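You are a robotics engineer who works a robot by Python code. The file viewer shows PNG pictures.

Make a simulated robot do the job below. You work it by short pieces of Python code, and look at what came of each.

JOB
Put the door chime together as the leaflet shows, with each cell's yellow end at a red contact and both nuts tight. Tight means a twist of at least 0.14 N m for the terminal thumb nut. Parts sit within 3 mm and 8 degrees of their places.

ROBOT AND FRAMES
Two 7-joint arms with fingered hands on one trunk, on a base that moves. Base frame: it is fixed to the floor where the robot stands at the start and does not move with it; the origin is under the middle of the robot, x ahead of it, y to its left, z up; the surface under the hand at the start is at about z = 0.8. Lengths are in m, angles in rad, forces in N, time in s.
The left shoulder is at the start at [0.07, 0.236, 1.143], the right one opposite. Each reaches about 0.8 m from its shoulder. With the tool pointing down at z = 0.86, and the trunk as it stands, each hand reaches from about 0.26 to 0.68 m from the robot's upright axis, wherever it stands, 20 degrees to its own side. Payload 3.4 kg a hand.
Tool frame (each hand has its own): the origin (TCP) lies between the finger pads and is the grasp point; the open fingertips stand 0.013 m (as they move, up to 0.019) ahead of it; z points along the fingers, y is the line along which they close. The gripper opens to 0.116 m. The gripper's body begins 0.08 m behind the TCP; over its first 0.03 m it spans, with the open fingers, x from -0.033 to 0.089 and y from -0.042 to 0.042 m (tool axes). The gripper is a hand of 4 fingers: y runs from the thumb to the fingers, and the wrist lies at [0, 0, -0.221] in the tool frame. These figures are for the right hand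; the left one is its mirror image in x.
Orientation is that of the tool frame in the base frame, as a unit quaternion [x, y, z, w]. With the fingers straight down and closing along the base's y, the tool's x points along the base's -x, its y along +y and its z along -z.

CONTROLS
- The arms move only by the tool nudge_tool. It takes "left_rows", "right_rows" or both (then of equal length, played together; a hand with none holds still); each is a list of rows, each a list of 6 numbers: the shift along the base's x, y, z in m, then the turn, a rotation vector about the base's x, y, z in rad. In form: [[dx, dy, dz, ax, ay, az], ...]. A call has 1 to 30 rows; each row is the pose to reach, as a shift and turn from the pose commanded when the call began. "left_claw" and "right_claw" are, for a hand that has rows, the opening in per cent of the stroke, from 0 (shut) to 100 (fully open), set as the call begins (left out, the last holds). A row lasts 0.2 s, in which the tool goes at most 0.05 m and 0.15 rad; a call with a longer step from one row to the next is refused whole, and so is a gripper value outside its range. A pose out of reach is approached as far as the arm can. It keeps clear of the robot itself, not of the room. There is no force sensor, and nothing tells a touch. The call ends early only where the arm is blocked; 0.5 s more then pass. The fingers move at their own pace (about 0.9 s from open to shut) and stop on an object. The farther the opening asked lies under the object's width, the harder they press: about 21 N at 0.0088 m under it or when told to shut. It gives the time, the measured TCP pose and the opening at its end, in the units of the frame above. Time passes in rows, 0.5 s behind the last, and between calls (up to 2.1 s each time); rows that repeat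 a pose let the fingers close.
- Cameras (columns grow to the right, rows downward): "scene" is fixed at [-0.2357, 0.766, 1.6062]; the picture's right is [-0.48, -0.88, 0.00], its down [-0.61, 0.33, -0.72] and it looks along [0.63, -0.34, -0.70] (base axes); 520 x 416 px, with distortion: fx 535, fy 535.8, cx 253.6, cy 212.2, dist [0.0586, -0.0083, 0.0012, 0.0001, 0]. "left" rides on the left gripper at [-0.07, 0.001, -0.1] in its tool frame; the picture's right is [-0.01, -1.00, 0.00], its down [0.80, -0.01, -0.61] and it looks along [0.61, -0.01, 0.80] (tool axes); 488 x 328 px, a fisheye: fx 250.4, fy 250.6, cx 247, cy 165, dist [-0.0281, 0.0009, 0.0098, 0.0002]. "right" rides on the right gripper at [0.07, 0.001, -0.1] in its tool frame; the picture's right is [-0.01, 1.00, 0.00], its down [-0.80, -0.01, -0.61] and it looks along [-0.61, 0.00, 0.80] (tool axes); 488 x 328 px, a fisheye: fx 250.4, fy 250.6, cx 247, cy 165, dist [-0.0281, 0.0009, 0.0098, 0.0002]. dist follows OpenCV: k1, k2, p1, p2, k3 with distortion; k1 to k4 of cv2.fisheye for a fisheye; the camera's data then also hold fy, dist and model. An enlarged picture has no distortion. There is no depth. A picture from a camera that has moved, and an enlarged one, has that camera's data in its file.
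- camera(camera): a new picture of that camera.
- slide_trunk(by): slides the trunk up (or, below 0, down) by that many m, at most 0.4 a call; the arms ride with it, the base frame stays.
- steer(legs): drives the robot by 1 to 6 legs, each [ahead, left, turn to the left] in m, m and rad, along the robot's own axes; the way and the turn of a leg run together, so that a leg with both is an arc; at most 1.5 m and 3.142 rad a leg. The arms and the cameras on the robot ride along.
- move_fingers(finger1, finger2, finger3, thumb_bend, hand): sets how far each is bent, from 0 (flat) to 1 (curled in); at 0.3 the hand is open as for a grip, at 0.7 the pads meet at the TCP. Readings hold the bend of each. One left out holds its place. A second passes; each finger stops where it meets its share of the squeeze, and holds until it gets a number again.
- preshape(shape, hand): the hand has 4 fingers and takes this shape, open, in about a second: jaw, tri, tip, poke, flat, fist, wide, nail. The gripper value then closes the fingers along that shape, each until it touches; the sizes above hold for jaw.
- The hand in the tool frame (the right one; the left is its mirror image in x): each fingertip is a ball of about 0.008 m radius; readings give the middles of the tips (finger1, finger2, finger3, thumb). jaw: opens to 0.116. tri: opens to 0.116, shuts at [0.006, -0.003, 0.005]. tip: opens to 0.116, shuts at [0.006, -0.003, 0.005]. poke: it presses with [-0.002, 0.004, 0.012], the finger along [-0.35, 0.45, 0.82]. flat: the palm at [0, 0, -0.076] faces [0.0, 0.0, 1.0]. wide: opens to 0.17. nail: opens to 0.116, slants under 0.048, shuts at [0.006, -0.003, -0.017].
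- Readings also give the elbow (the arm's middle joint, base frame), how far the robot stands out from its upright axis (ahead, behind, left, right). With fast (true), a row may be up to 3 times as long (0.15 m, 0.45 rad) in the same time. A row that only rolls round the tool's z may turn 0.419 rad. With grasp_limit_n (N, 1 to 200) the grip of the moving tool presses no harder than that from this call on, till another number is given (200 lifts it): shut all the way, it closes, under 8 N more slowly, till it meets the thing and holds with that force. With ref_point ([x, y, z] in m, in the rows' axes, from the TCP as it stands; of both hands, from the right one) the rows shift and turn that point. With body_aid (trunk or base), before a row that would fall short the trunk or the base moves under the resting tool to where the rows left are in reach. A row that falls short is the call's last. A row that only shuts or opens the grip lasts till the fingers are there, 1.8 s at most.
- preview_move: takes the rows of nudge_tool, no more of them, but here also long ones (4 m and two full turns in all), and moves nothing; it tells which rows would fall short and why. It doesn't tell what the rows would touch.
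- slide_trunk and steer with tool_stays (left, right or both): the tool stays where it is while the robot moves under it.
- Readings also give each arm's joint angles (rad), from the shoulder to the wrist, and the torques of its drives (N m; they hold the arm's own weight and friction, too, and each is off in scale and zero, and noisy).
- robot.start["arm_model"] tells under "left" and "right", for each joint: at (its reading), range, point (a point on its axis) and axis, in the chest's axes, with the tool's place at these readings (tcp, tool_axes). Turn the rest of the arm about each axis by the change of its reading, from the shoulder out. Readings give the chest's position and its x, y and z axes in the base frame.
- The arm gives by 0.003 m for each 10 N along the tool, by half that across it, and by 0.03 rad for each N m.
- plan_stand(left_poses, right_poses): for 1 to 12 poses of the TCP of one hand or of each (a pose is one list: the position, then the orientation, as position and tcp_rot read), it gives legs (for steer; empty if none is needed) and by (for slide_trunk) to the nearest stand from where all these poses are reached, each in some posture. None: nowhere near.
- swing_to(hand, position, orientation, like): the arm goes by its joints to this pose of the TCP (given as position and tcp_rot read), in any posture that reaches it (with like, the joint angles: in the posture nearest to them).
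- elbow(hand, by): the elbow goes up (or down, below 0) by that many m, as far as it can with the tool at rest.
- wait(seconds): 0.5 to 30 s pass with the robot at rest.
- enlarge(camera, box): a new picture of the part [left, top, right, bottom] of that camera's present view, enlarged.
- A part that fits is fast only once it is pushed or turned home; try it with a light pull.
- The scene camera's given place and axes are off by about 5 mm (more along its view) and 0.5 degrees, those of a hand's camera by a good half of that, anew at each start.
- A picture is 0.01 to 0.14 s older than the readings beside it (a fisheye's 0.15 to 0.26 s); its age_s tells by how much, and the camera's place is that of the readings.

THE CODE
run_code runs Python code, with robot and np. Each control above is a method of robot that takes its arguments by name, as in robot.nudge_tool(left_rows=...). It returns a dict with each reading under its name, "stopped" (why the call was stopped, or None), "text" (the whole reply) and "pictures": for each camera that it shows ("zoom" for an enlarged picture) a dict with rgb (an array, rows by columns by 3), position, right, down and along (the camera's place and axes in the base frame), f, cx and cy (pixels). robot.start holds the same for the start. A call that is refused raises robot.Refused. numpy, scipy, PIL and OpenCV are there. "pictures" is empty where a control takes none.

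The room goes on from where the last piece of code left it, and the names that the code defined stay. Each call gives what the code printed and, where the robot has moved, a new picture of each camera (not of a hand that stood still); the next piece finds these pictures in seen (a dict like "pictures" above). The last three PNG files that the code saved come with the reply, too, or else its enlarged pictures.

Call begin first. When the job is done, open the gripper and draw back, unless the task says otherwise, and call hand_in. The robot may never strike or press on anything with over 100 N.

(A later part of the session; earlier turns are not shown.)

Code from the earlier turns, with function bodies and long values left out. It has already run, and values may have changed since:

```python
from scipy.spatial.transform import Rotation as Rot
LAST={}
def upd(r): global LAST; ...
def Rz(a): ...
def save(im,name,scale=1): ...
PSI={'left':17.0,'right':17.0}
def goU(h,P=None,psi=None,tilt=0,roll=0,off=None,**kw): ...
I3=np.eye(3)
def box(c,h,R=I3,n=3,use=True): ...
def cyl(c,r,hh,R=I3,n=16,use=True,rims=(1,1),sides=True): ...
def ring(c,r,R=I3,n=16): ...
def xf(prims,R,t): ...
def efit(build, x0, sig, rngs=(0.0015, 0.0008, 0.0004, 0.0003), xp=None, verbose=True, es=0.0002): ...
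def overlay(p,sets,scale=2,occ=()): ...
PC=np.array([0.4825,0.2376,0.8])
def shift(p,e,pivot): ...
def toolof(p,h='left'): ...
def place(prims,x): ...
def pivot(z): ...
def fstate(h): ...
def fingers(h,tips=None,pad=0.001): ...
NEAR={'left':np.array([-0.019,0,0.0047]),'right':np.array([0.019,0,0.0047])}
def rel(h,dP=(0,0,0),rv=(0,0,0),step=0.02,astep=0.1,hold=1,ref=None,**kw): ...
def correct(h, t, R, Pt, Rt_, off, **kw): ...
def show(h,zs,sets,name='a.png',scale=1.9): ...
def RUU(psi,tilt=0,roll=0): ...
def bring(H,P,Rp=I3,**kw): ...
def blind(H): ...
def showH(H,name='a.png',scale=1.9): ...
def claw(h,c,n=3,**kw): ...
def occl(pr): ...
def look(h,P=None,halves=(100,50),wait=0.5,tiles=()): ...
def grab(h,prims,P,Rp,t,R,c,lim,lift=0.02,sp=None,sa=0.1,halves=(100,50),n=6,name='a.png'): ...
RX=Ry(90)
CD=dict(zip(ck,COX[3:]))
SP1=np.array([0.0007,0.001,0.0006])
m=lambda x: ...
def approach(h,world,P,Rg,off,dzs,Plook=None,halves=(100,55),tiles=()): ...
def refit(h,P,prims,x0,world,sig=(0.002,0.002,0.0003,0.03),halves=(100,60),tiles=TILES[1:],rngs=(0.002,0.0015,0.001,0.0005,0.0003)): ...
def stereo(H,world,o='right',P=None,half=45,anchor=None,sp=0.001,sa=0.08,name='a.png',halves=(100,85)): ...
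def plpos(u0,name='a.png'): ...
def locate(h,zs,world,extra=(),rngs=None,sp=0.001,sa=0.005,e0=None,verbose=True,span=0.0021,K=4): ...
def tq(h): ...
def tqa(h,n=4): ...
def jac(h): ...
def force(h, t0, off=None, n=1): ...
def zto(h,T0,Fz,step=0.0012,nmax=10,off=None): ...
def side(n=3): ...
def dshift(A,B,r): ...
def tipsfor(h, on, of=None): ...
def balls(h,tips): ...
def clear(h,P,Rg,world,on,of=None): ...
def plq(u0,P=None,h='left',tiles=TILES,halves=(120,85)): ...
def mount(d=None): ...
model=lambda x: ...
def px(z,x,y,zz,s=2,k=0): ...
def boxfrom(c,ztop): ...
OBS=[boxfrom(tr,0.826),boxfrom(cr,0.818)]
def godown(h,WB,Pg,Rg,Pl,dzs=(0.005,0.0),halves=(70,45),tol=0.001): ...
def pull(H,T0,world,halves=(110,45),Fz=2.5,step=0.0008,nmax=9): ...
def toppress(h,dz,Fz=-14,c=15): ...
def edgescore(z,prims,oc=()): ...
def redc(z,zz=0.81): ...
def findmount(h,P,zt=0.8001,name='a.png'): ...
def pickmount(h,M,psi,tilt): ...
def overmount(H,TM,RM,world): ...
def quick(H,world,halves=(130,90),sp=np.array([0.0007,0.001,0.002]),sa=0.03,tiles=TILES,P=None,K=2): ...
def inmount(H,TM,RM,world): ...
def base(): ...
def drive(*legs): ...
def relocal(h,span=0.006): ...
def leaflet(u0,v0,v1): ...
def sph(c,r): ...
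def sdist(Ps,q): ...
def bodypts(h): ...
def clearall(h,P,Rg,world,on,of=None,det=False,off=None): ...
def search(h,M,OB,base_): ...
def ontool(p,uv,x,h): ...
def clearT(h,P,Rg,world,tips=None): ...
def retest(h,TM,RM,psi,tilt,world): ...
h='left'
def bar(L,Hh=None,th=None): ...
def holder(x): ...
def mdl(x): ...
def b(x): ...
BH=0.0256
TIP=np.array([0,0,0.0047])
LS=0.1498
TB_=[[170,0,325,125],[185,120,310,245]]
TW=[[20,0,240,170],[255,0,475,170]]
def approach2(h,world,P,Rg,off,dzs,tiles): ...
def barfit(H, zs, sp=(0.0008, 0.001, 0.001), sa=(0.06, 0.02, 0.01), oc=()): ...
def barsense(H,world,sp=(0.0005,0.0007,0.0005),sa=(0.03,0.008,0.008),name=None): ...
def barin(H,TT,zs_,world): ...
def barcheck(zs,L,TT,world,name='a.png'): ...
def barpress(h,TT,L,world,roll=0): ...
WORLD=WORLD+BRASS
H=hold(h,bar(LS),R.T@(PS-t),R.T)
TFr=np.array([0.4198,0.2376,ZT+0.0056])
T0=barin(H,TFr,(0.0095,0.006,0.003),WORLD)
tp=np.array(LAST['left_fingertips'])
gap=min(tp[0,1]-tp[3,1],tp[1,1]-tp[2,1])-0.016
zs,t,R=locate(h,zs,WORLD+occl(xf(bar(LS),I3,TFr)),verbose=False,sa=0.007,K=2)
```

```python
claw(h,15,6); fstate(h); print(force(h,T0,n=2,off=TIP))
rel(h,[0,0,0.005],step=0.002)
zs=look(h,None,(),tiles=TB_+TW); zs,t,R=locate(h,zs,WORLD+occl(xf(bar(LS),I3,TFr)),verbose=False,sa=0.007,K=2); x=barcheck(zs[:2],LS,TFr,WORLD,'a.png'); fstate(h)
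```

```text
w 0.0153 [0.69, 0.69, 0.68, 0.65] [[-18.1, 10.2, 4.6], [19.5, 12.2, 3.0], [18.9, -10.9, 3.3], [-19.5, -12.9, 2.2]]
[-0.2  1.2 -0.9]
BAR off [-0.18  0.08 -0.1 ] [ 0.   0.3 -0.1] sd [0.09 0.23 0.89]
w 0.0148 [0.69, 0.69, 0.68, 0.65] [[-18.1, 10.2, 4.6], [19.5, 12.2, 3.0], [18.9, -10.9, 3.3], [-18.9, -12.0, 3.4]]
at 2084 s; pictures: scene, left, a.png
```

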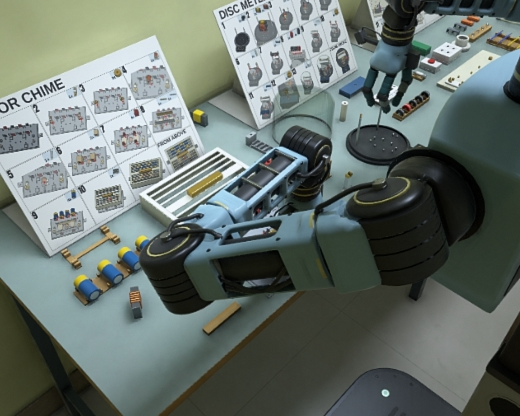

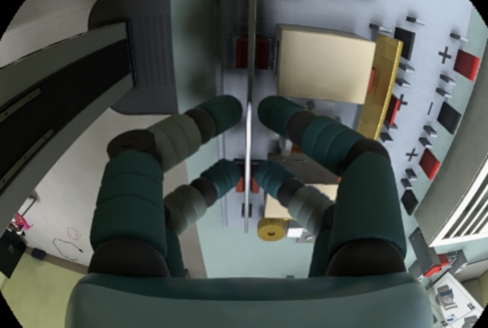

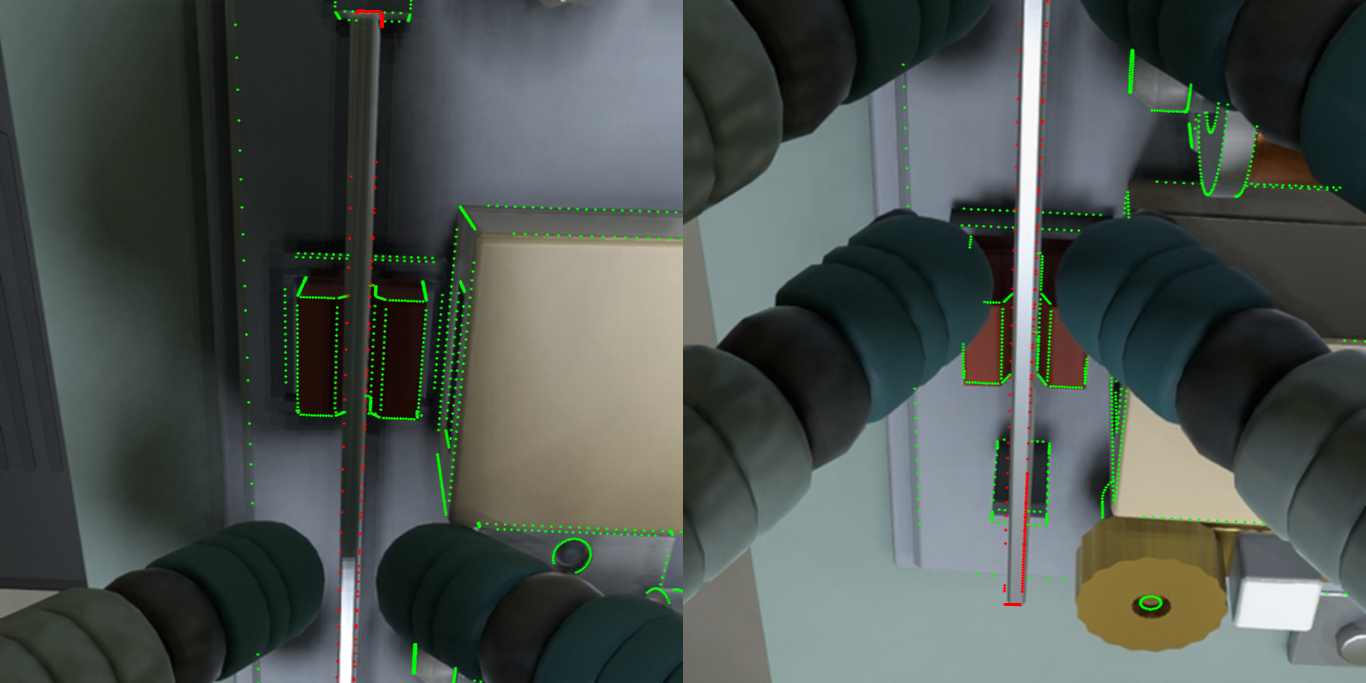

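```python
rel(h,[0,0,0.03],step=0.004); claw(h,60,5); upd(robot.preshape(shape='tip',hand=h)); claw(h,15,6,grasp_limit_n=15); fstate(h); claw(h,0,6); fstate(h)
STEEL=xf(bar(LS),I3,TFr); zs,t,R=approach2(h,WORLD+STEEL,TFr+[0,0,BH+0.0095],RUU(90,0),TIP,[0.006,0,None],TB_+TW)
T0=tqa(h,3); zto(h,T0,-10,step=0.0015,nmax=8,off=TIP); rel(h,[0,0,0.02],step=0.003); claw(h,40,5); fstate(h)
zs=look(h,None,(),tiles=TB_+TW); zs,t,R=locate(h,zs,WORLD+occl(STEEL),verbose=False,sa=0.007,K=2); x=barcheck(zs[:2],LS,TFr,WORLD,'b.png')
rel(h,[0,0,0.05],step=0.015); goU(h,[0.45,0.2376,0.915],0,10,off=NEAR[h],step=0.02)
zs=look(h,PC+[-0.028,0,0.015],(110,)); zs,t,R=locate(h,zs,WORLD+STEEL,K=2); show(h,zs,[(WORLD,(0,255,0)),(STEEL,(255,0,0))],'a.png',2.4)
```

```text
w 0.0178 [0.64, 0.64, 0.64, 0.64] [[-19.8, 16.9, 4.1], [18.5, 16.5, 4.3], [19.2, -16.7, 3.4], [-19.0, -17.0, 4.9]]
w 0.0 [0.71, 0.71, 0.72, 0.7] [[-19.3, 6.9, 3.7], [19.0, 5.8, 3.8], [19.0, -5.5, 4.2], [-17.9, -3.6, 4.7]]
  move mm [  1.23  -1.54 -15.16] deg [ 0.4  -2.2  -1.28]
  move mm [-0.06  0.18 -4.92] deg [-0.17 -0.38 -0.03]
AT [ 0.33 -0.06  0.38] [-0.3  0.1  0.1]
   -1.5 [ 0.6 -0.2 -1.8] [420.9 238.5 851.5]
   -3.0 [ 0.2 -0.4 -1.7] [419.2 238.3 850.1]
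   -4.5 [ 0.3 -0.2 -3.1] [419.8 238.  849.5]
   -6.0 [ 0.2 -0.2 -4.5] [419.8 239.2 848.3]
   -7.5 [ 0.4 -0.5 -7.1] [420.  239.2 848.1]
   -9.0 [-0.6 -1.4 -9.3] [419.6 238.7 847.8]
   -10.5 [ -0.9  -1.2 -14. ] [420.3 237.  847.1]
w 0.0453 [0.54, 0.54, 0.54, 0.54] [[-18.4, 30.3, 4.9], [18.5, 31.2, 4.9], [18.9, -31.0, 4.4], [-19.0, -31.1, 4.9]]
BAR off [ 0.01  0.14 -0.09] [ 0.  -0.3  0. ] sd [0.09 0.24 0.89]
  cam shift mm [ 1.7  1.  -1.5] deg [0.06 0.02 0.13] sd [0.12 0.13 0.07] score/pt 6.94 n 793
at 2113 s; pictures: scene, left, b.png, a.png
```

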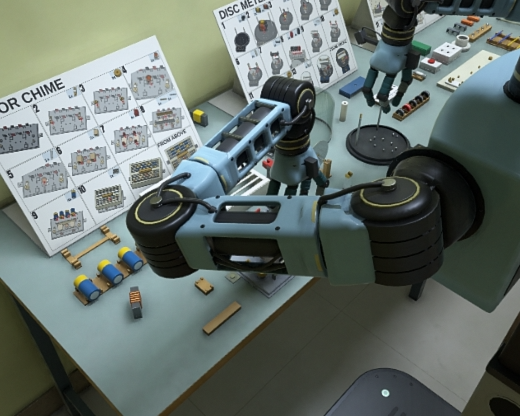

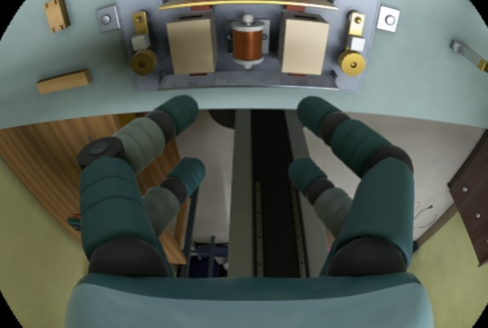

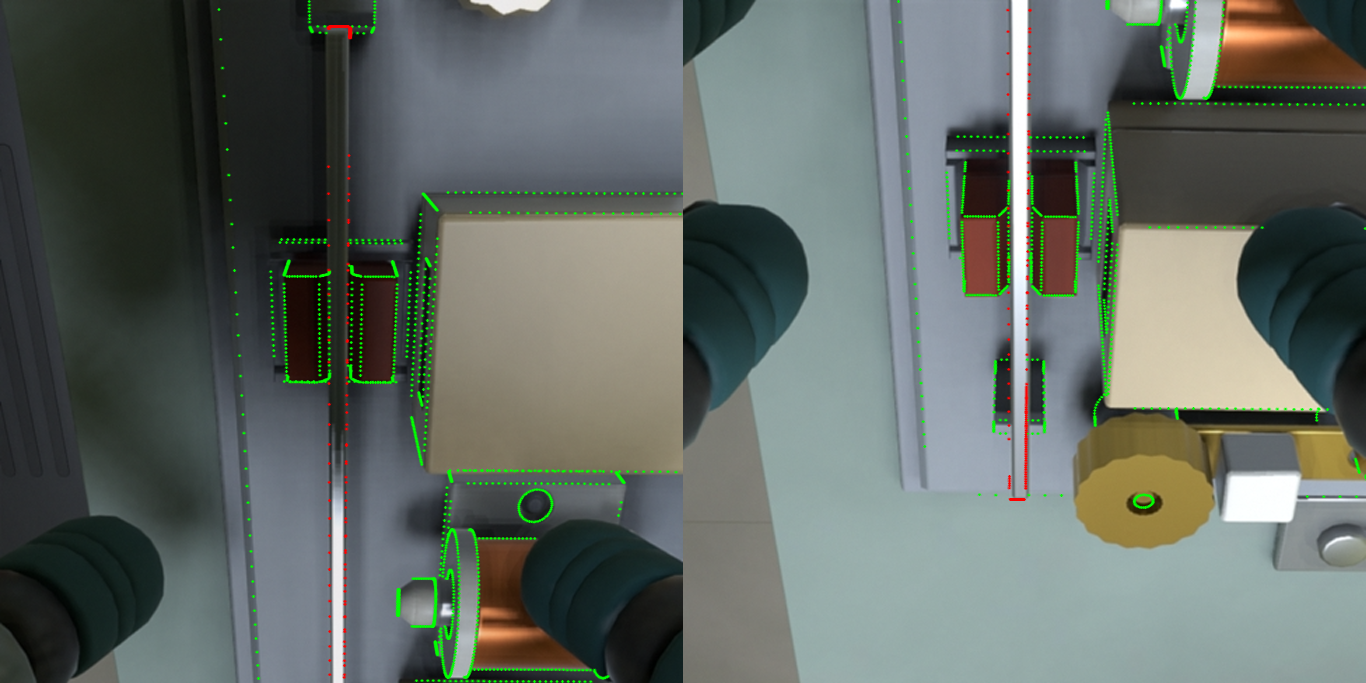

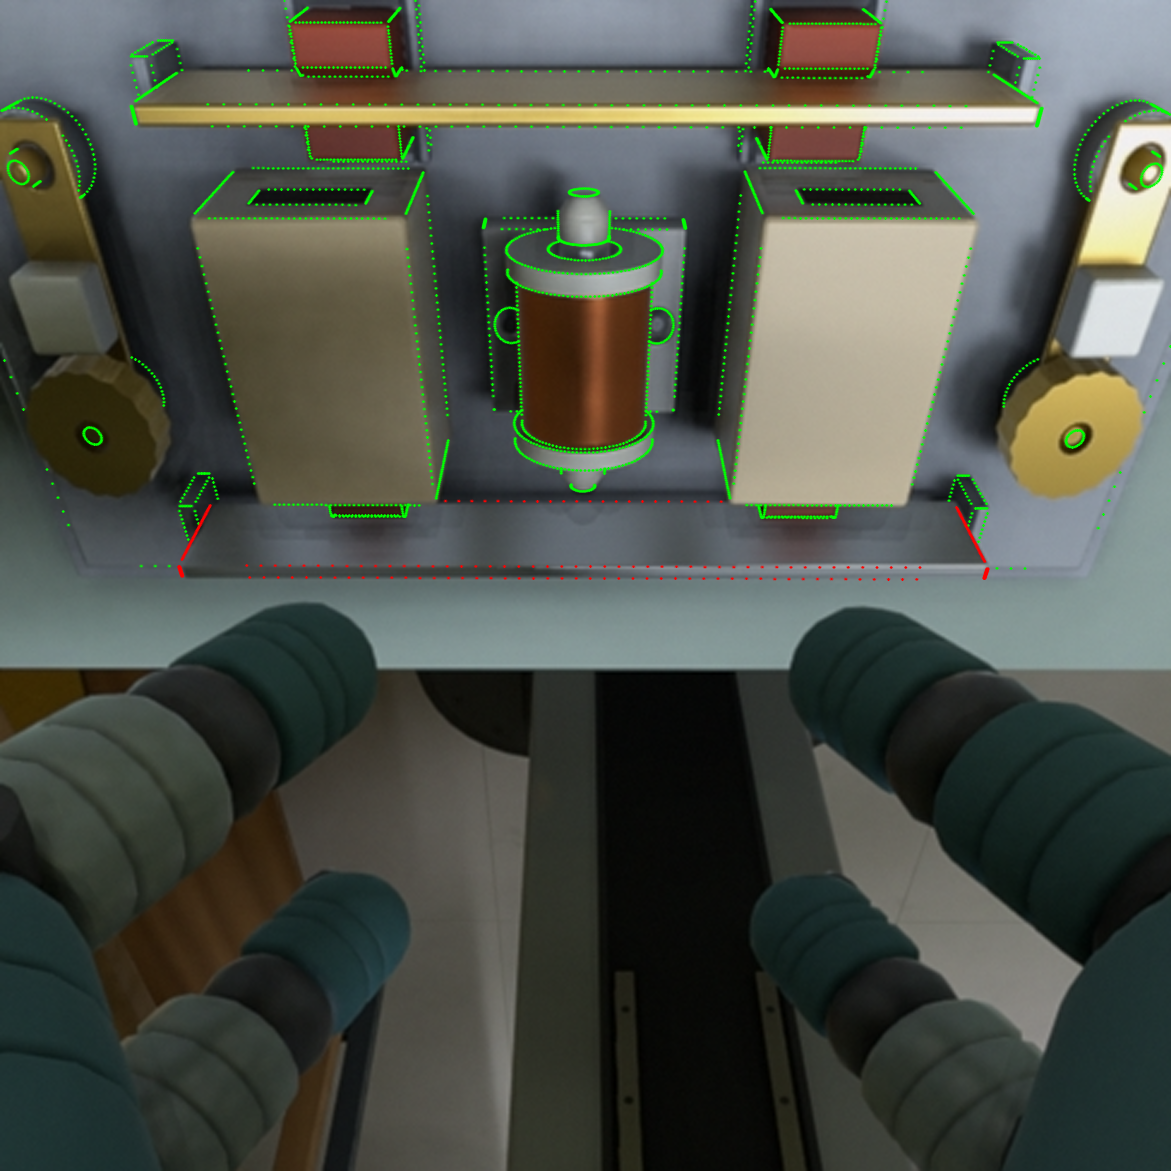

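```python
WORLD=WORLD+STEEL
goU(h,[0.50,0.40,0.95],0,0,off=NEAR[h],step=0.025); drive([0.05,0,0])
C0=np.array([0.65,0.485,0.816]); CV=[]
for P,psi,tl in (([0.675,0.485,0.885],0,15),([0.65,0.51,0.89],90,15),([0.625,0.485,0.885],180,15)):
    goU(h,P,psi,tl,off=NEAR[h],step=0.02); print(LAST['left_joint angles']); CV+=look(h,C0,(85,))
save(np.hstack([z['rgb'] for z in CV]),'a.png',1.35)
```

```text
(array([0.1471, 0.1723]), np.float64(-0.04)) None
[1.272, 0.796, -1.333, 1.232, -1.669, 1.761, -1.14]
[1.107, 1.098, -1.173, 1.527, -1.536, 1.438, 0.367]
[1.045, 1.213, -1.204, 1.92, -1.953, 1.307, 2.279]
at 2128 s; pictures: scene, right, left, a.png
```

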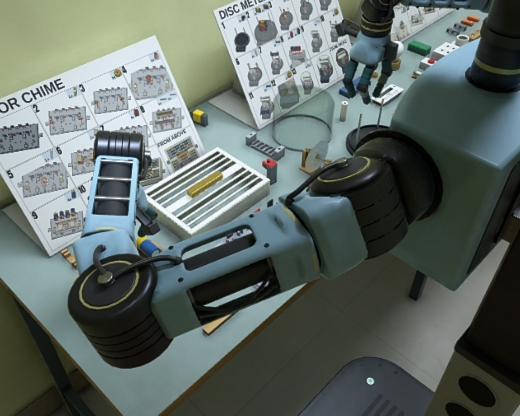

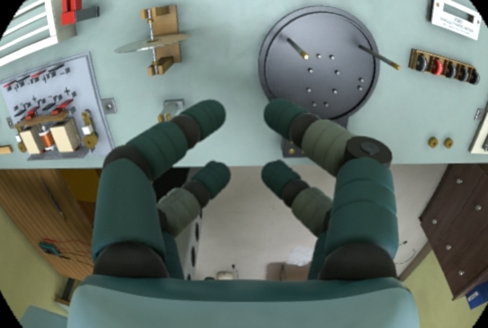

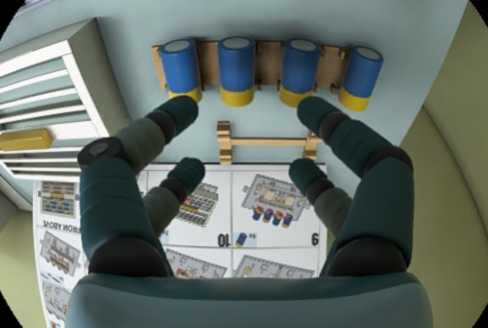

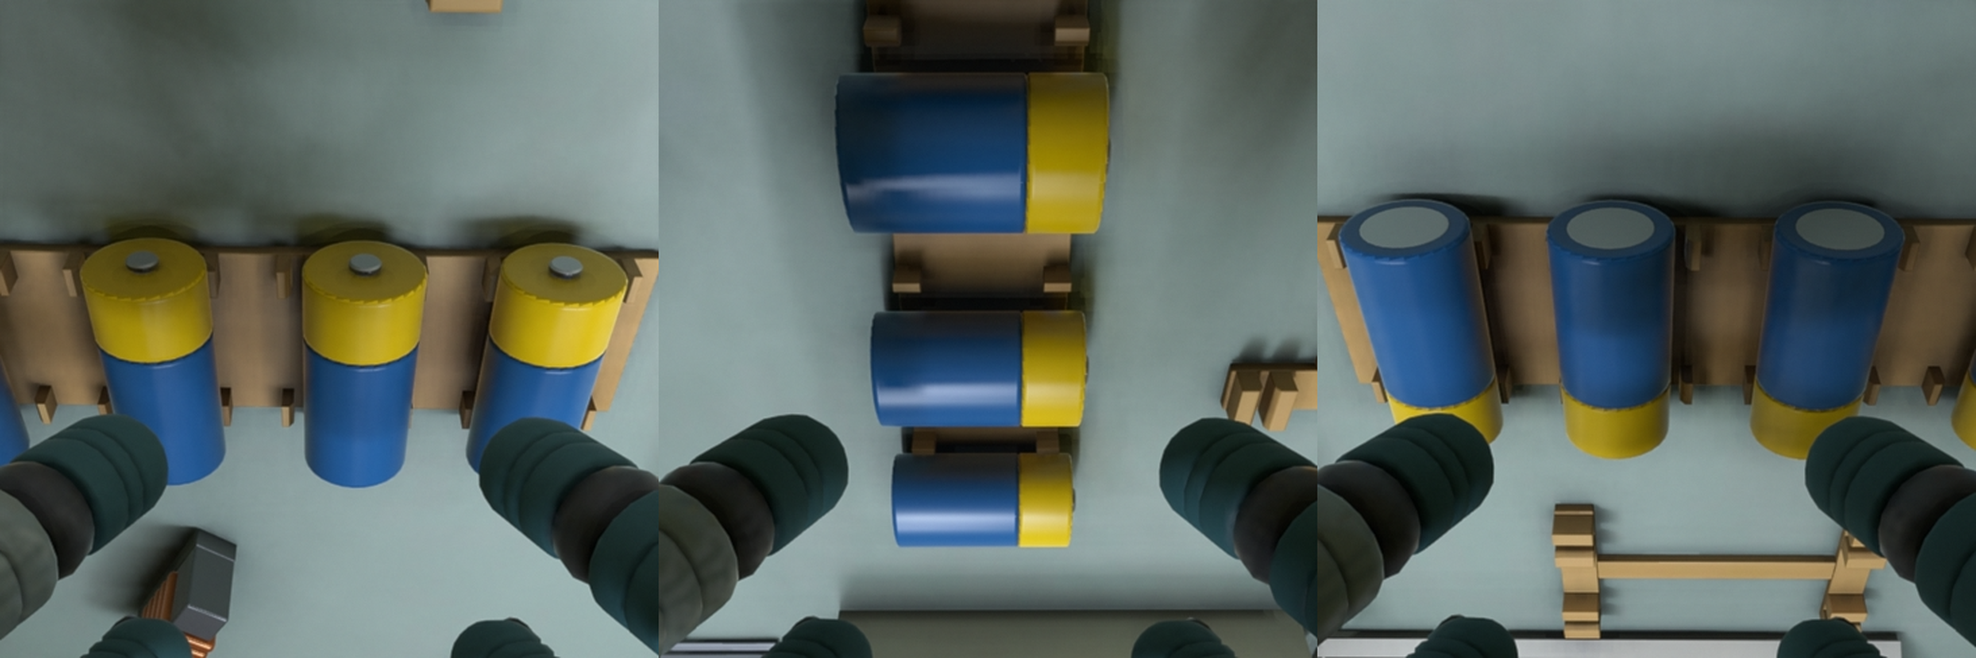

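```python
nb=[px(CV[0],x,y,0.8162,1.35,0) for x,y in ((566,265),(365,263),(142,260))]; gd=[px(CV[2],x,y,0.8162,1.35,2) for x,y in ((1403,228),(1610,228),(1841,228))]
print(np.round(nb,4),np.round(gd,4)); print(RX)
def cell(d=None):
    d={k:v/1000 for k,v in (d or CD).items()}; L=d['L']
    return [cyl([0,0,0],d['r'],L/2,RX,n=24),ring([L/2-d['y'],0,0],d['r']+0.00005,RX,n=24),ring([-L/2-0.00005,0,0],d['g'],RX,n=16),cyl([L/2+d['nh']/2,0,0],d['nr'],d['nh']/2,RX,n=10,rims=(0,1),sides=False)]
CD=dict(r=13,L=49,y=14,g=9,nh=1.0,nr=3.2); ck=list(CD)
def mdl(x):
    pr=cell(dict(zip(ck,x[10:]*1000))); return sum([place(pr,[x[3*i],x[3*i+1],x[9],x[3*i+2]]) for i in range(3)],[])
x0=np.r_[np.concatenate([[(a[0]+b_[0])/2-0.0005,(a[1]+b_[1])/2,0] for a,b_ in zip(nb,gd)]),0.8162,[CD[k]/1000 for k in ck]]; n0=len(x0); FF=fingers(h)
def b(x):
    m=mdl(x[:n0]); out=[]
    for i,z in enumerate(CV):
        q=shift(z,x[n0+6*i:n0+6*i+6],pivot(z)); t,R=toolof(z,h); out.append((q,m,xf(FF,R,t)))
    return out
x,sd=efit(b,np.r_[x0,np.zeros(18)],np.r_[[0.001,0.001,0.02]*3,0.001,0.0005,0.001,0.001,0.0007,0.0005,0.0005,([0.0008]*3+[0.003]*3)*3],(0.002,0.0015,0.001,0.0007,0.0005,0.0003,0.0003)); XC=x[:n0]; print((XC*1000).round(2),(sd[:n0]*1000).round(2))
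save(np.hstack([overlay(q[0],[(mdl(XC),(255,0,0))],1.35,q[2]) for q in b(x)]),'a.png')
```

```text
[[0.6705 0.4352 0.8162]
 [0.6704 0.4765 0.8162]
 [0.6706 0.5224 0.8162]] [[0.6212 0.436  0.8162]
 [0.6211 0.4775 0.8162]
 [0.621  0.5237 0.8162]]
[[ 0.  0.  1.]
 [ 0.  1.  0.]
 [-1.  0.  0.]]
efit n 565 med mm 0.081
[645.29 435.59  -2.05 645.36 477.13   1.46 645.45 523.14  -0.24 815.92  12.76  47.79  14.03   8.81   1.17   3.33] [0.38 0.45 2.82 0.37 0.38 2.62 0.37 0.38 2.67 0.65 0.05 0.19 0.07 0.06 0.07 0.09]
at 2128 s; pictures: a.png
```

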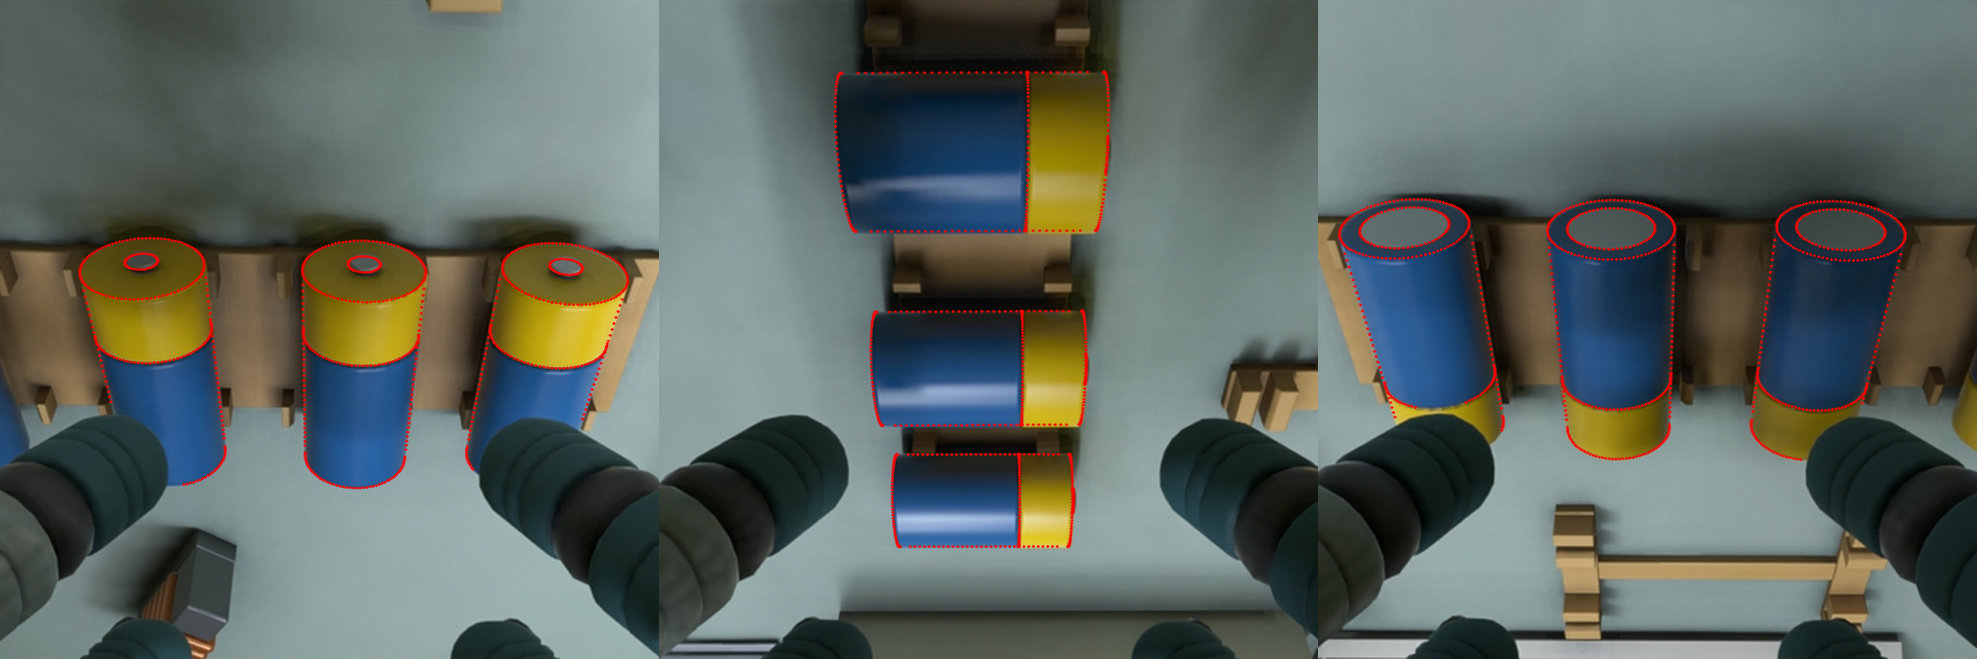

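```python
CD=dict(zip(ck,XC[10:]*1000)); CD.update(r=12.85,L=48.0); ZC=0.8160
CELLS=[[XC[3*i],XC[3*i+1],ZC,XC[3*i+2]] for i in range(3)]+[[0.6454,0.572,ZC,0]]
goU(h,[0.62,0.53,0.93],90,5,off=NEAR[h],step=0.025); drive([0,-0.09,0])
goU(h,[0.655,0.56,0.875],0,3,off=NEAR[h],step=0.025); print(LAST['left_joint angles'])
zs=look(h,[0.645,0.55,ZC],(100,70)); W3=sum([place(cell(),c) for c in CELLS[:3]],[]); zs,t,R=locate(h,zs,W3,K=3); oc=xf(fingers(h),R,t); res=[]
for v0 in (0.566,0.569,0.572,0.575,0.578):
    x,sd=efit(lambda x:[(z,place(cell(),x),oc) for z in zs],[0.6454,v0,ZC,0],[0.001,0.002,0.0002,0.02],rngs=(0.002,0.001,0.0005,0.0003),verbose=False); res.append((edgescore(zs[0],place(cell(),x),oc),x))
res.sort(key=lambda r:-r[0]); CELLS[3]=list(res[0][1]); print(res[0]); show(h,zs,[(W3,(0,255,0)),(place(cell(),CELLS[3]),(255,0,0))],scale=1.4)
```

```text
(array([0.1522, 0.0796]), np.float64(0.07)) None
[1.126, 1.173, -1.223, 1.283, -1.71, 1.508, -1.487]
  cam shift mm [-1.9  1.4 -0.6] deg [ 0.17  0.27 -0.03] sd [0.21 0.22 0.32] score/pt 7.43 n 188
(np.float64(7.528838667174932), array([0.6456, 0.5739, 0.816 , 0.0034]))
at 2137 s; pictures: scene, right, left, a.png
```

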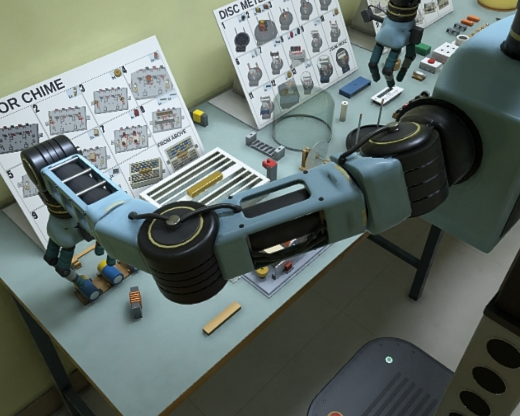

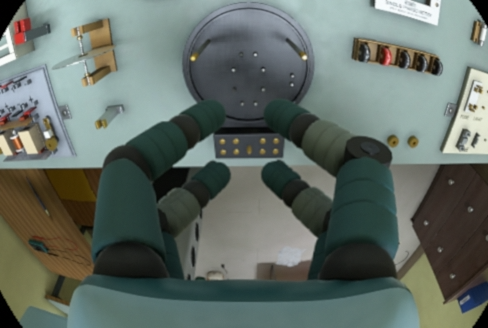

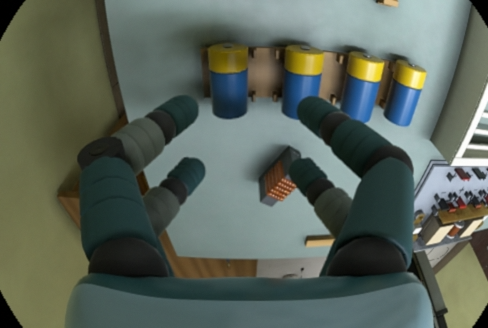

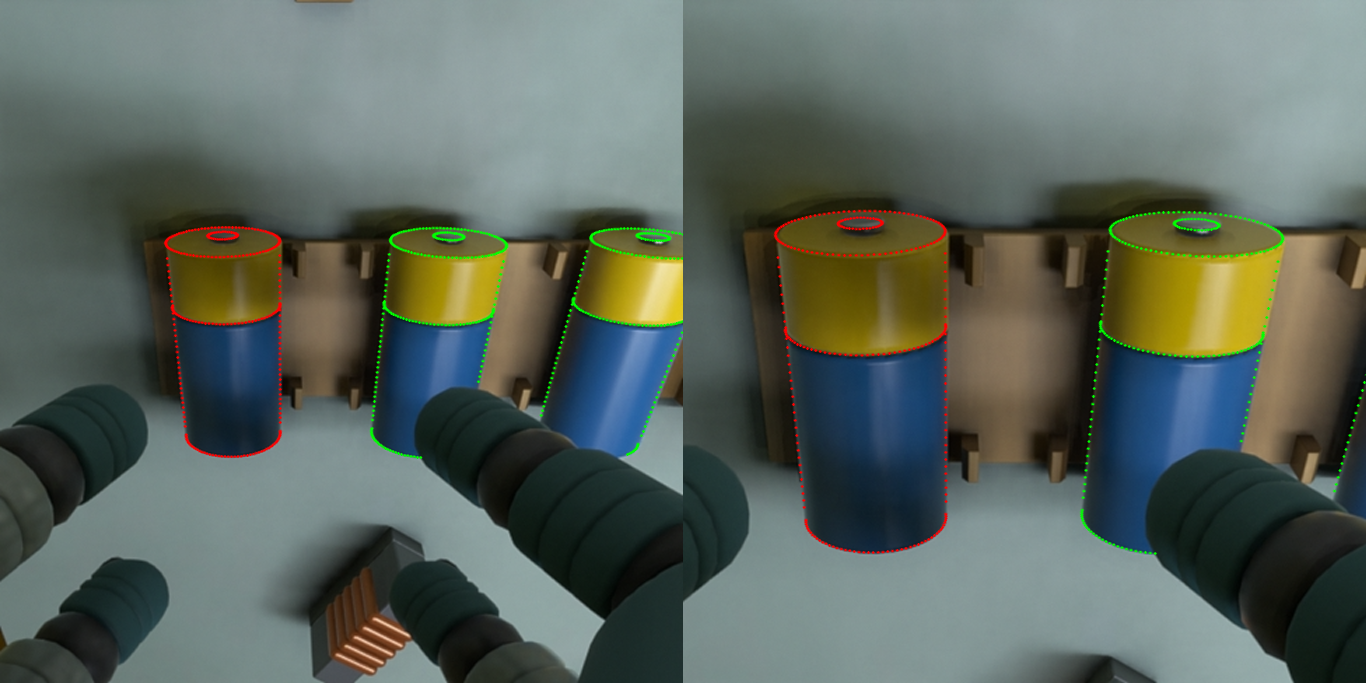

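```python
def pickcell(i,psi,roll=0,dv=0,c=28,left=None):
    C=CELLS[i]; Wd=sum([place(cell(),CELLS[k]) for k in (left if left is not None else range(i+1))],[]); s=1 if psi==0 else -1
    Pg=np.array(C[:3])+[-s*0.001,dv,-0.0007]; ps=psi+np.degrees(C[3]); Rg=RUU(ps,3,roll)
    oth=[q for q in Wd if q['t']=='c' and np.linalg.norm(q['c']-np.array(C[:3]))>0.03]+[box([0.6455,0.505,0.8015],[0.02,0.092,0.0016]),box([0.672,0.255,0.823],[0.087,0.116,0.023]),OBS[0]]
    print(clearall(h,Pg,Rg,oth,c*0.00116,det=True))
    claw(h,c,4,grasp_limit_n=15); goU(h,Pg+[0,0,0.05],ps,3,roll,off=NEAR[h]); fstate(h)
    zs,t,R=godown(h,Wd,Pg,Rg,np.array(C[:3]),dzs=(0.03,0.018,0.007,0.0),halves=(140,85))
    assert np.linalg.norm(t+R@NEAR[h]-Pg)<0.0016
    return grab(h,cell(),C[:3],Rz(np.degrees(C[3])),t,R,12,15,lift=0.018,halves=(110,85),name='b.png',sa=np.array([0.05,0.05,0.05])[0])
H=pickcell(3,0)
```

```text
[(4.3, 6), (15.7, 6), (9.1, 4), (1.2, 4), (70.4, 4)]
w 0.0326 [0.59, 0.59, 0.59, 0.59] [[-19.3, 24.3, 4.7], [18.8, 23.3, 4.5], [18.9, -24.3, 5.8], [-19.5, -23.4, 4.9]]
  cam shift mm [-0.6  0.8  0.3] deg [-0.03  0.18 -0.04] sd [0.13 0.13 0.21] score/pt 7.56 n 311
  move mm [  0.24  -0.33 -19.15] deg [ 0.   -0.13 -0.13]
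  move mm [  0.93   0.17 -11.69] deg [-0.05 -0.07 -0.11]
  move mm [  0.26   0.28 -11.49] deg [-0.03 -0.   -0.15]
  move mm [ 0.26 -0.26 -6.19] deg [0.2  0.04 0.33]
AT [ 0.06  0.05 -0.02] [-0.1 -0.   0.2]
expect [-19.897   -0.0545   3.9275]
w 0.0182 [0.63, 0.72, 0.72, 0.63] [[-19.0, 18.1, 3.9], [19.0, 4.4, 0.4], [18.3, -6.8, 0.8], [-18.9, -17.7, 4.6]]
w 0.018 [0.63, 0.72, 0.72, 0.63] [[-19.4, 19.0, 5.0], [19.2, 5.5, 1.6], [18.3, -6.8, 0.8], [-18.3, -17.1, 3.8]]
  in hand mm [-19.64   0.77   3.77] slid [ 0.27  0.55 -0.17] turned deg [0.  0.4 0.2] sd [2.9 0.2 0.2]
rpy [ 0.0028  0.5251 -0.04  ]
at 2149 s; pictures: scene, left, b.png
```

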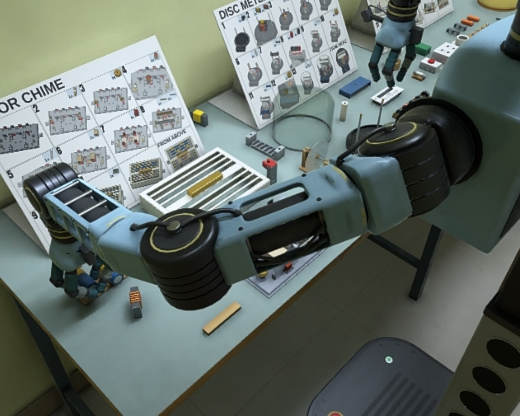

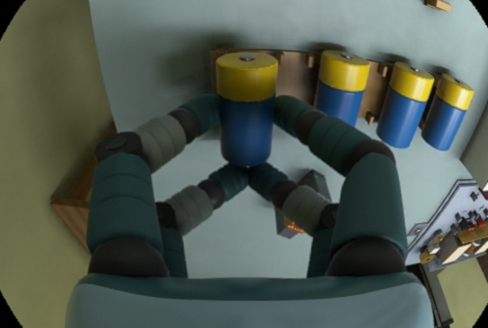

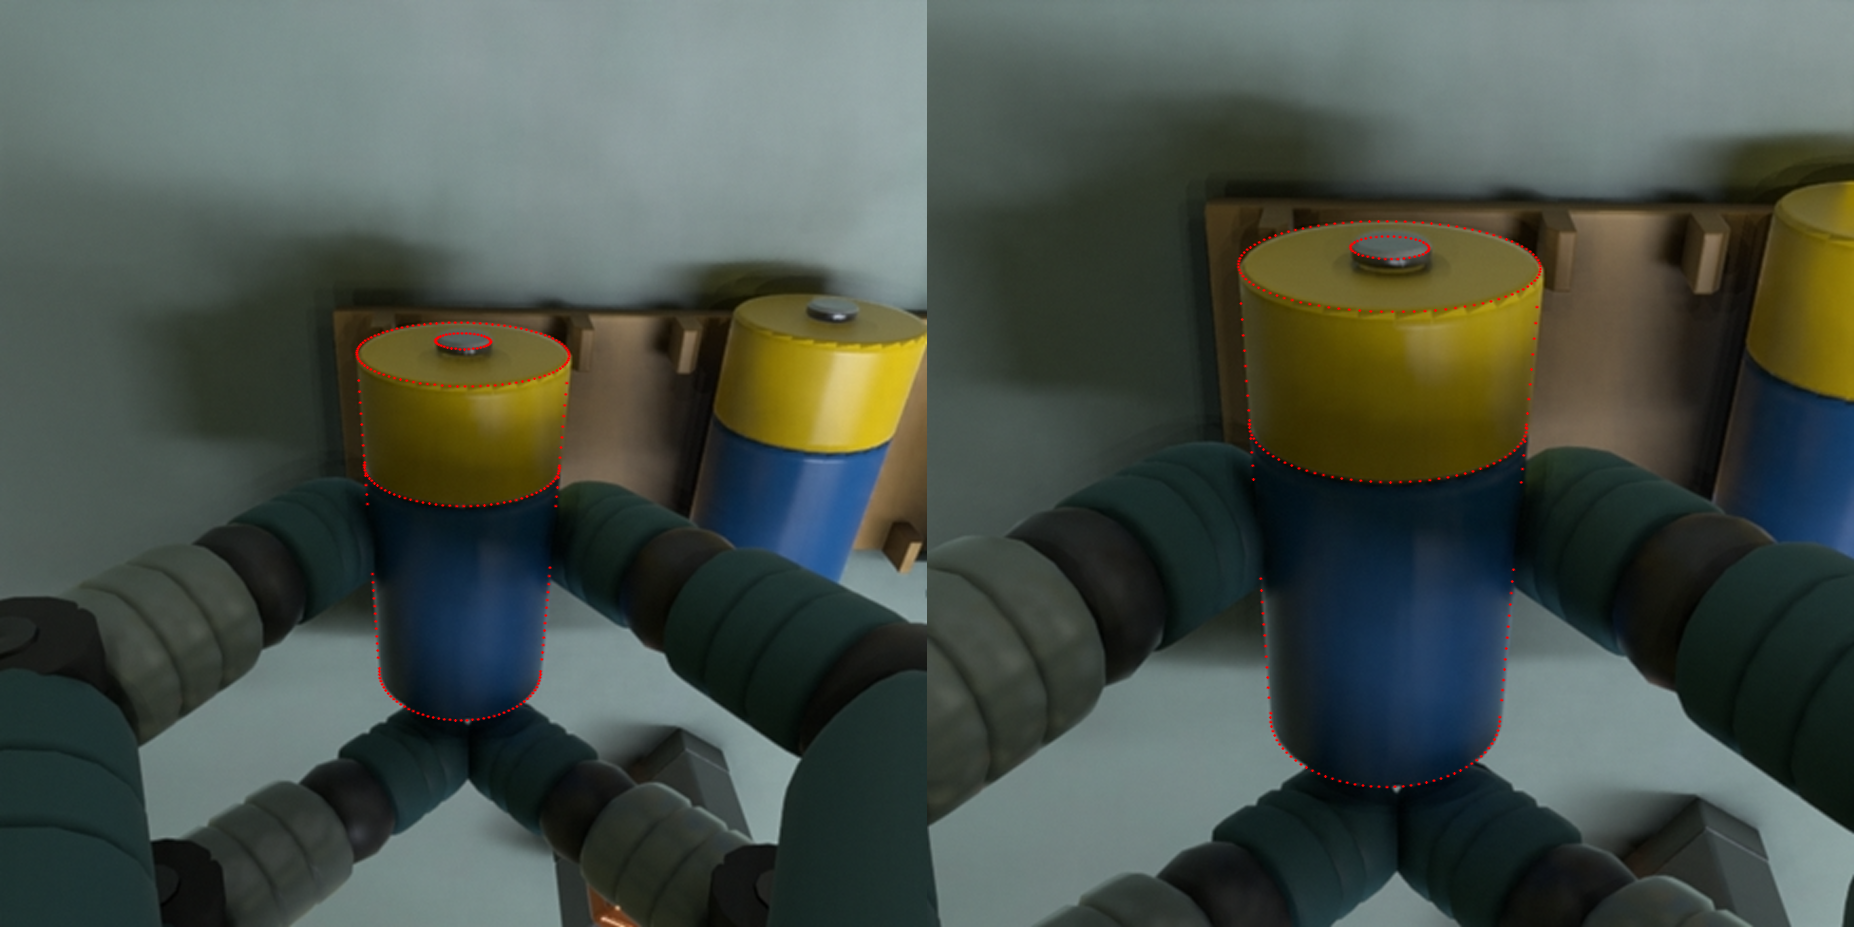

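```python
COV0=box([0.671,0.255,0.823],[0.087,0.116,0.023],use=False)
def celltarget(b,yback): return PC+[0.0476+(-0.0006 if yback else 0.0006),b/1000,0.0063+0.0129]
def bringcell(H,P,roll,**kw):
    Rg=RUU(180,3,roll); ax=Rg@H.Rh[:,0]; tgt=np.array([np.sign(ax[0]),0,0]); Rg=Rot.from_rotvec(np.cross(ax,tgt)).as_matrix()@Rg
    r=correct(H.h,H.t,H.R,P,Rg,H.th,**kw); H.R=Rg; H.t=np.array(P)-Rg@H.th
def qcell(H,world,sp=SP1):
    P,e,zp=quick(H,world,halves=(150,90),sp=sp,sa=np.array([0.002,0.03,0.02])); ax=H.Rp[:,0]; print('CELL',P,'axis',ax.round(3),'pinch z',zp)
def overcell(H,TT,roll):
    rel(h,[0,0,0.08],step=0.015)
    if PSI[h]<90: goU(h,[0.56,0.47,0.93],90,3,off=NEAR[h],step=0.025)
    goU(h,[0.53,0.36,0.93],180,3,off=NEAR[h],step=0.025); goU(h,TT+[0,0,0.09],180,3,roll,off=NEAR[h],step=0.02); print(LAST['left_joint angles'])
    blind(H); bringcell(H,TT+[0,0,0.045],roll,step=0.01); qcell(H,WORLD)
    bringcell(H,TT+[0,0,0.027],roll,step=0.005); qcell(H,WORLD); showH(H,scale=1.5)
TT=celltarget(-60,False); print(TT)
print(clearall(h,TT+[0.001,0,-0.0007],RUU(180,3,0),WORLD+[COV0],0.020,0.0,det=True),clearall(h,TT+[0.001,0,-0.0007],RUU(180,3,0),WORLD+[COV0],0.030,det=True))
overcell(H,TT,0)
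```

```text
[0.5307 0.1776 0.8192]
[(4.2, 0), (2.5, 136), (2.5, 136), (4.2, 0), (60.0, 348)] [(4.2, 0), (6.2, 348), (2.4, 116), (4.2, 0), (60.0, 348)]
  go err mm [-0.1  2.2 -2.8] deg [-0.1 -0.1 -0.1]
[1.157, 0.67, -1.316, 2.053, -1.916, 1.691, 2.882]
  move mm [  0.12  -1.4  -43.07] deg [0.11 0.51 0.51]
CELL [529.84 176.07 864.34] axis [-1.    -0.004 -0.013] pinch z 863.43
  move mm [  0.86   1.53 -18.14] deg [ 0.37  0.76 -0.21]
CELL [530.3  178.12 846.42] axis [-1.    -0.011  0.003] pinch z 845.58
at 2165 s; pictures: scene, left, a.png
```

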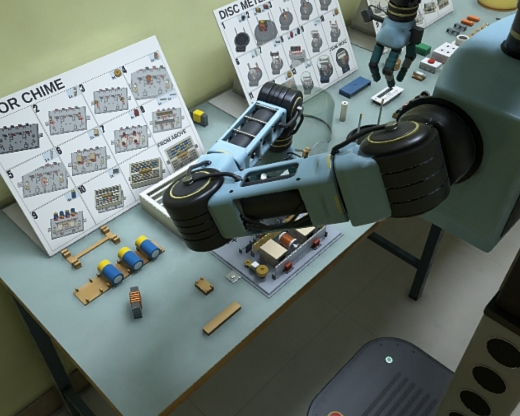

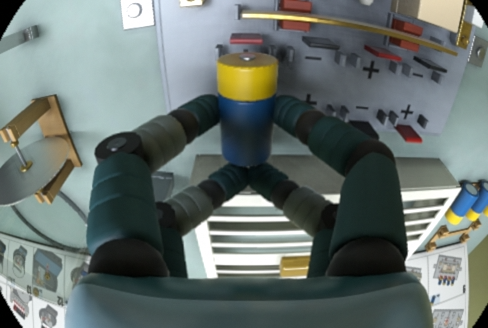

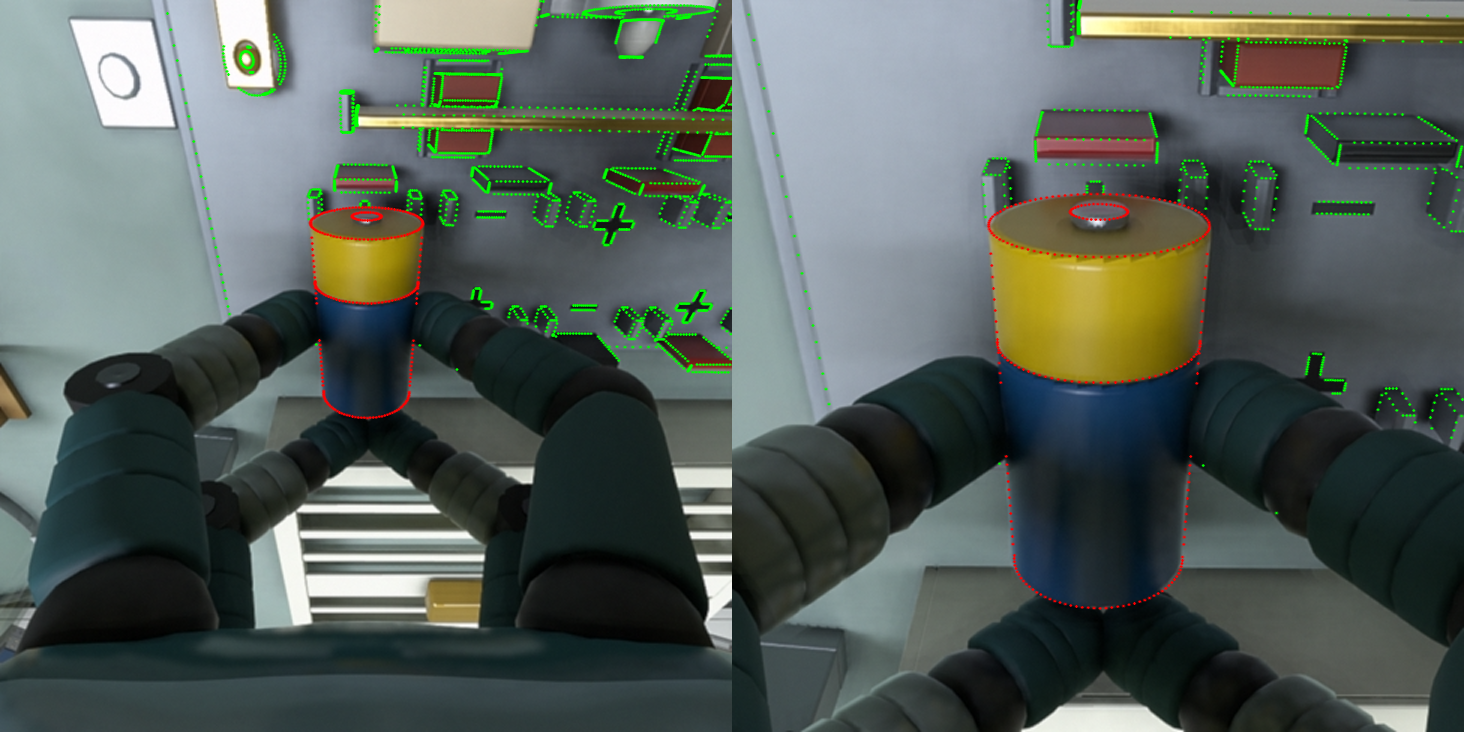

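```python
def incell(H,TT,roll,dzs):
    T0=tqa(h)
    for dz in dzs:
        d=TT+[0,0,dz]-H.P; rel(h,d,step=0.002); F=force(h,T0,n=2); print(F); qcell(H,WORLD)
        if F[2]<-3 or abs(H.Rp[2,0])>0.06: print('held up'); break
    showH(H,scale=1.3); return T0
T0=incell(H,TT,0,(0.022,0.016,0.011,0.006,0.002))
```

```text
[-0.2  0.1 -0. ]
CELL [530.68 177.28 840.62] axis [-1.    -0.012 -0.001] pinch z 839.75
[-0.2  0.1  0.5]
CELL [530.72 178.45 835.29] axis [-1.    -0.013 -0.   ] pinch z 834.43
[ 0.2 -0.  -0.1]
CELL [531.21 178.09 829.98] axis [-1.    -0.013 -0.002] pinch z 829.1
[-0.1 -0.  -0.3]
CELL [530.72 177.2  826.32] axis [-1.    -0.    -0.007] pinch z 825.07
[-0.3  0.1  0.1]
CELL [530.67 176.84 820.81] axis [-1.    -0.001 -0.01 ] pinch z 819.63
at 2179 s; pictures: scene, left, a.png
```

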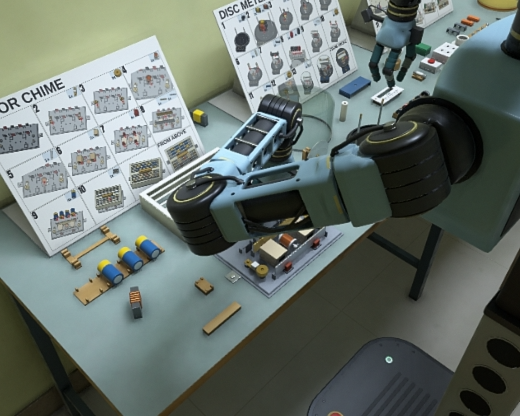

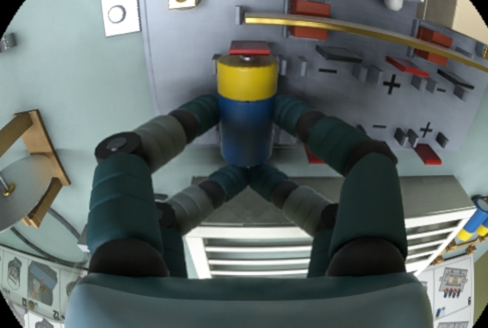

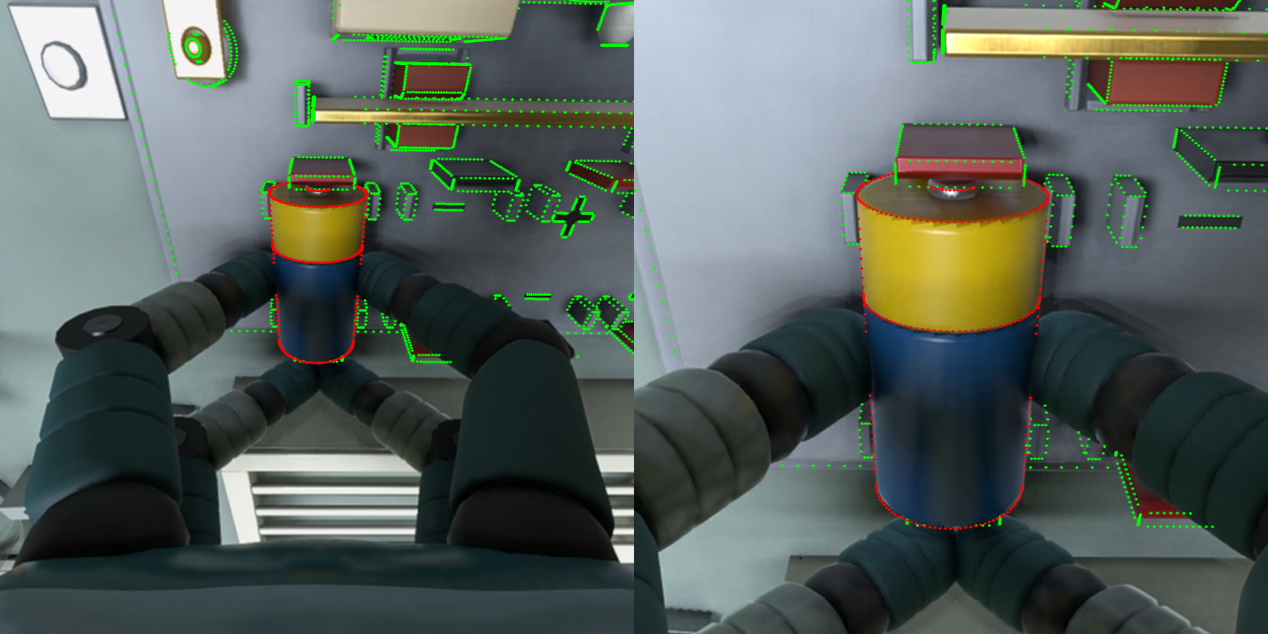

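```python
rel(h,[0,0.0006,-0.001],step=0.001); zto(h,T0,-7,step=0.0012,nmax=7); qcell(H,WORLD,sp=np.array([0.0005,0.0007,0.001]))
ok=pull(H,T0,WORLD,halves=(150,90)); showH(H,scale=1.2)
```

```text
-1.2 [-1.  -0.5 -1.2] [549.9 178.  825. ]
   -2.4 [ 0.  -0.3 -4.3] [550.  178.  824.7]
   -3.6 [-0.3 -0.3 -6.7] [550.7 177.1 823.7]
   -4.8 [-0.6 -0.4 -8.5] [550.6 177.  823.4]
CELL [530.5  177.61 818.73] axis [-1.     0.004 -0.008] pinch z 816.94
  unloaded after 4.7 [-0.3 -0.   0.2]
  pull 0.8 [-0.2 -0.1 -0.1]
  pull 1.6 [0.2 0.1 0.3]
  pull 2.4 [-0.3 -0.  -0. ]
  pull 3.2 [-0.2  0.   0.2]
  pull 4.0 [-0.3 -0.1 -0.1]
[530.57 178.09 823.88] [  -0.5    0.1 -179.9] 822.07
NOT FAST
at 2201 s; pictures: scene, a.png
```

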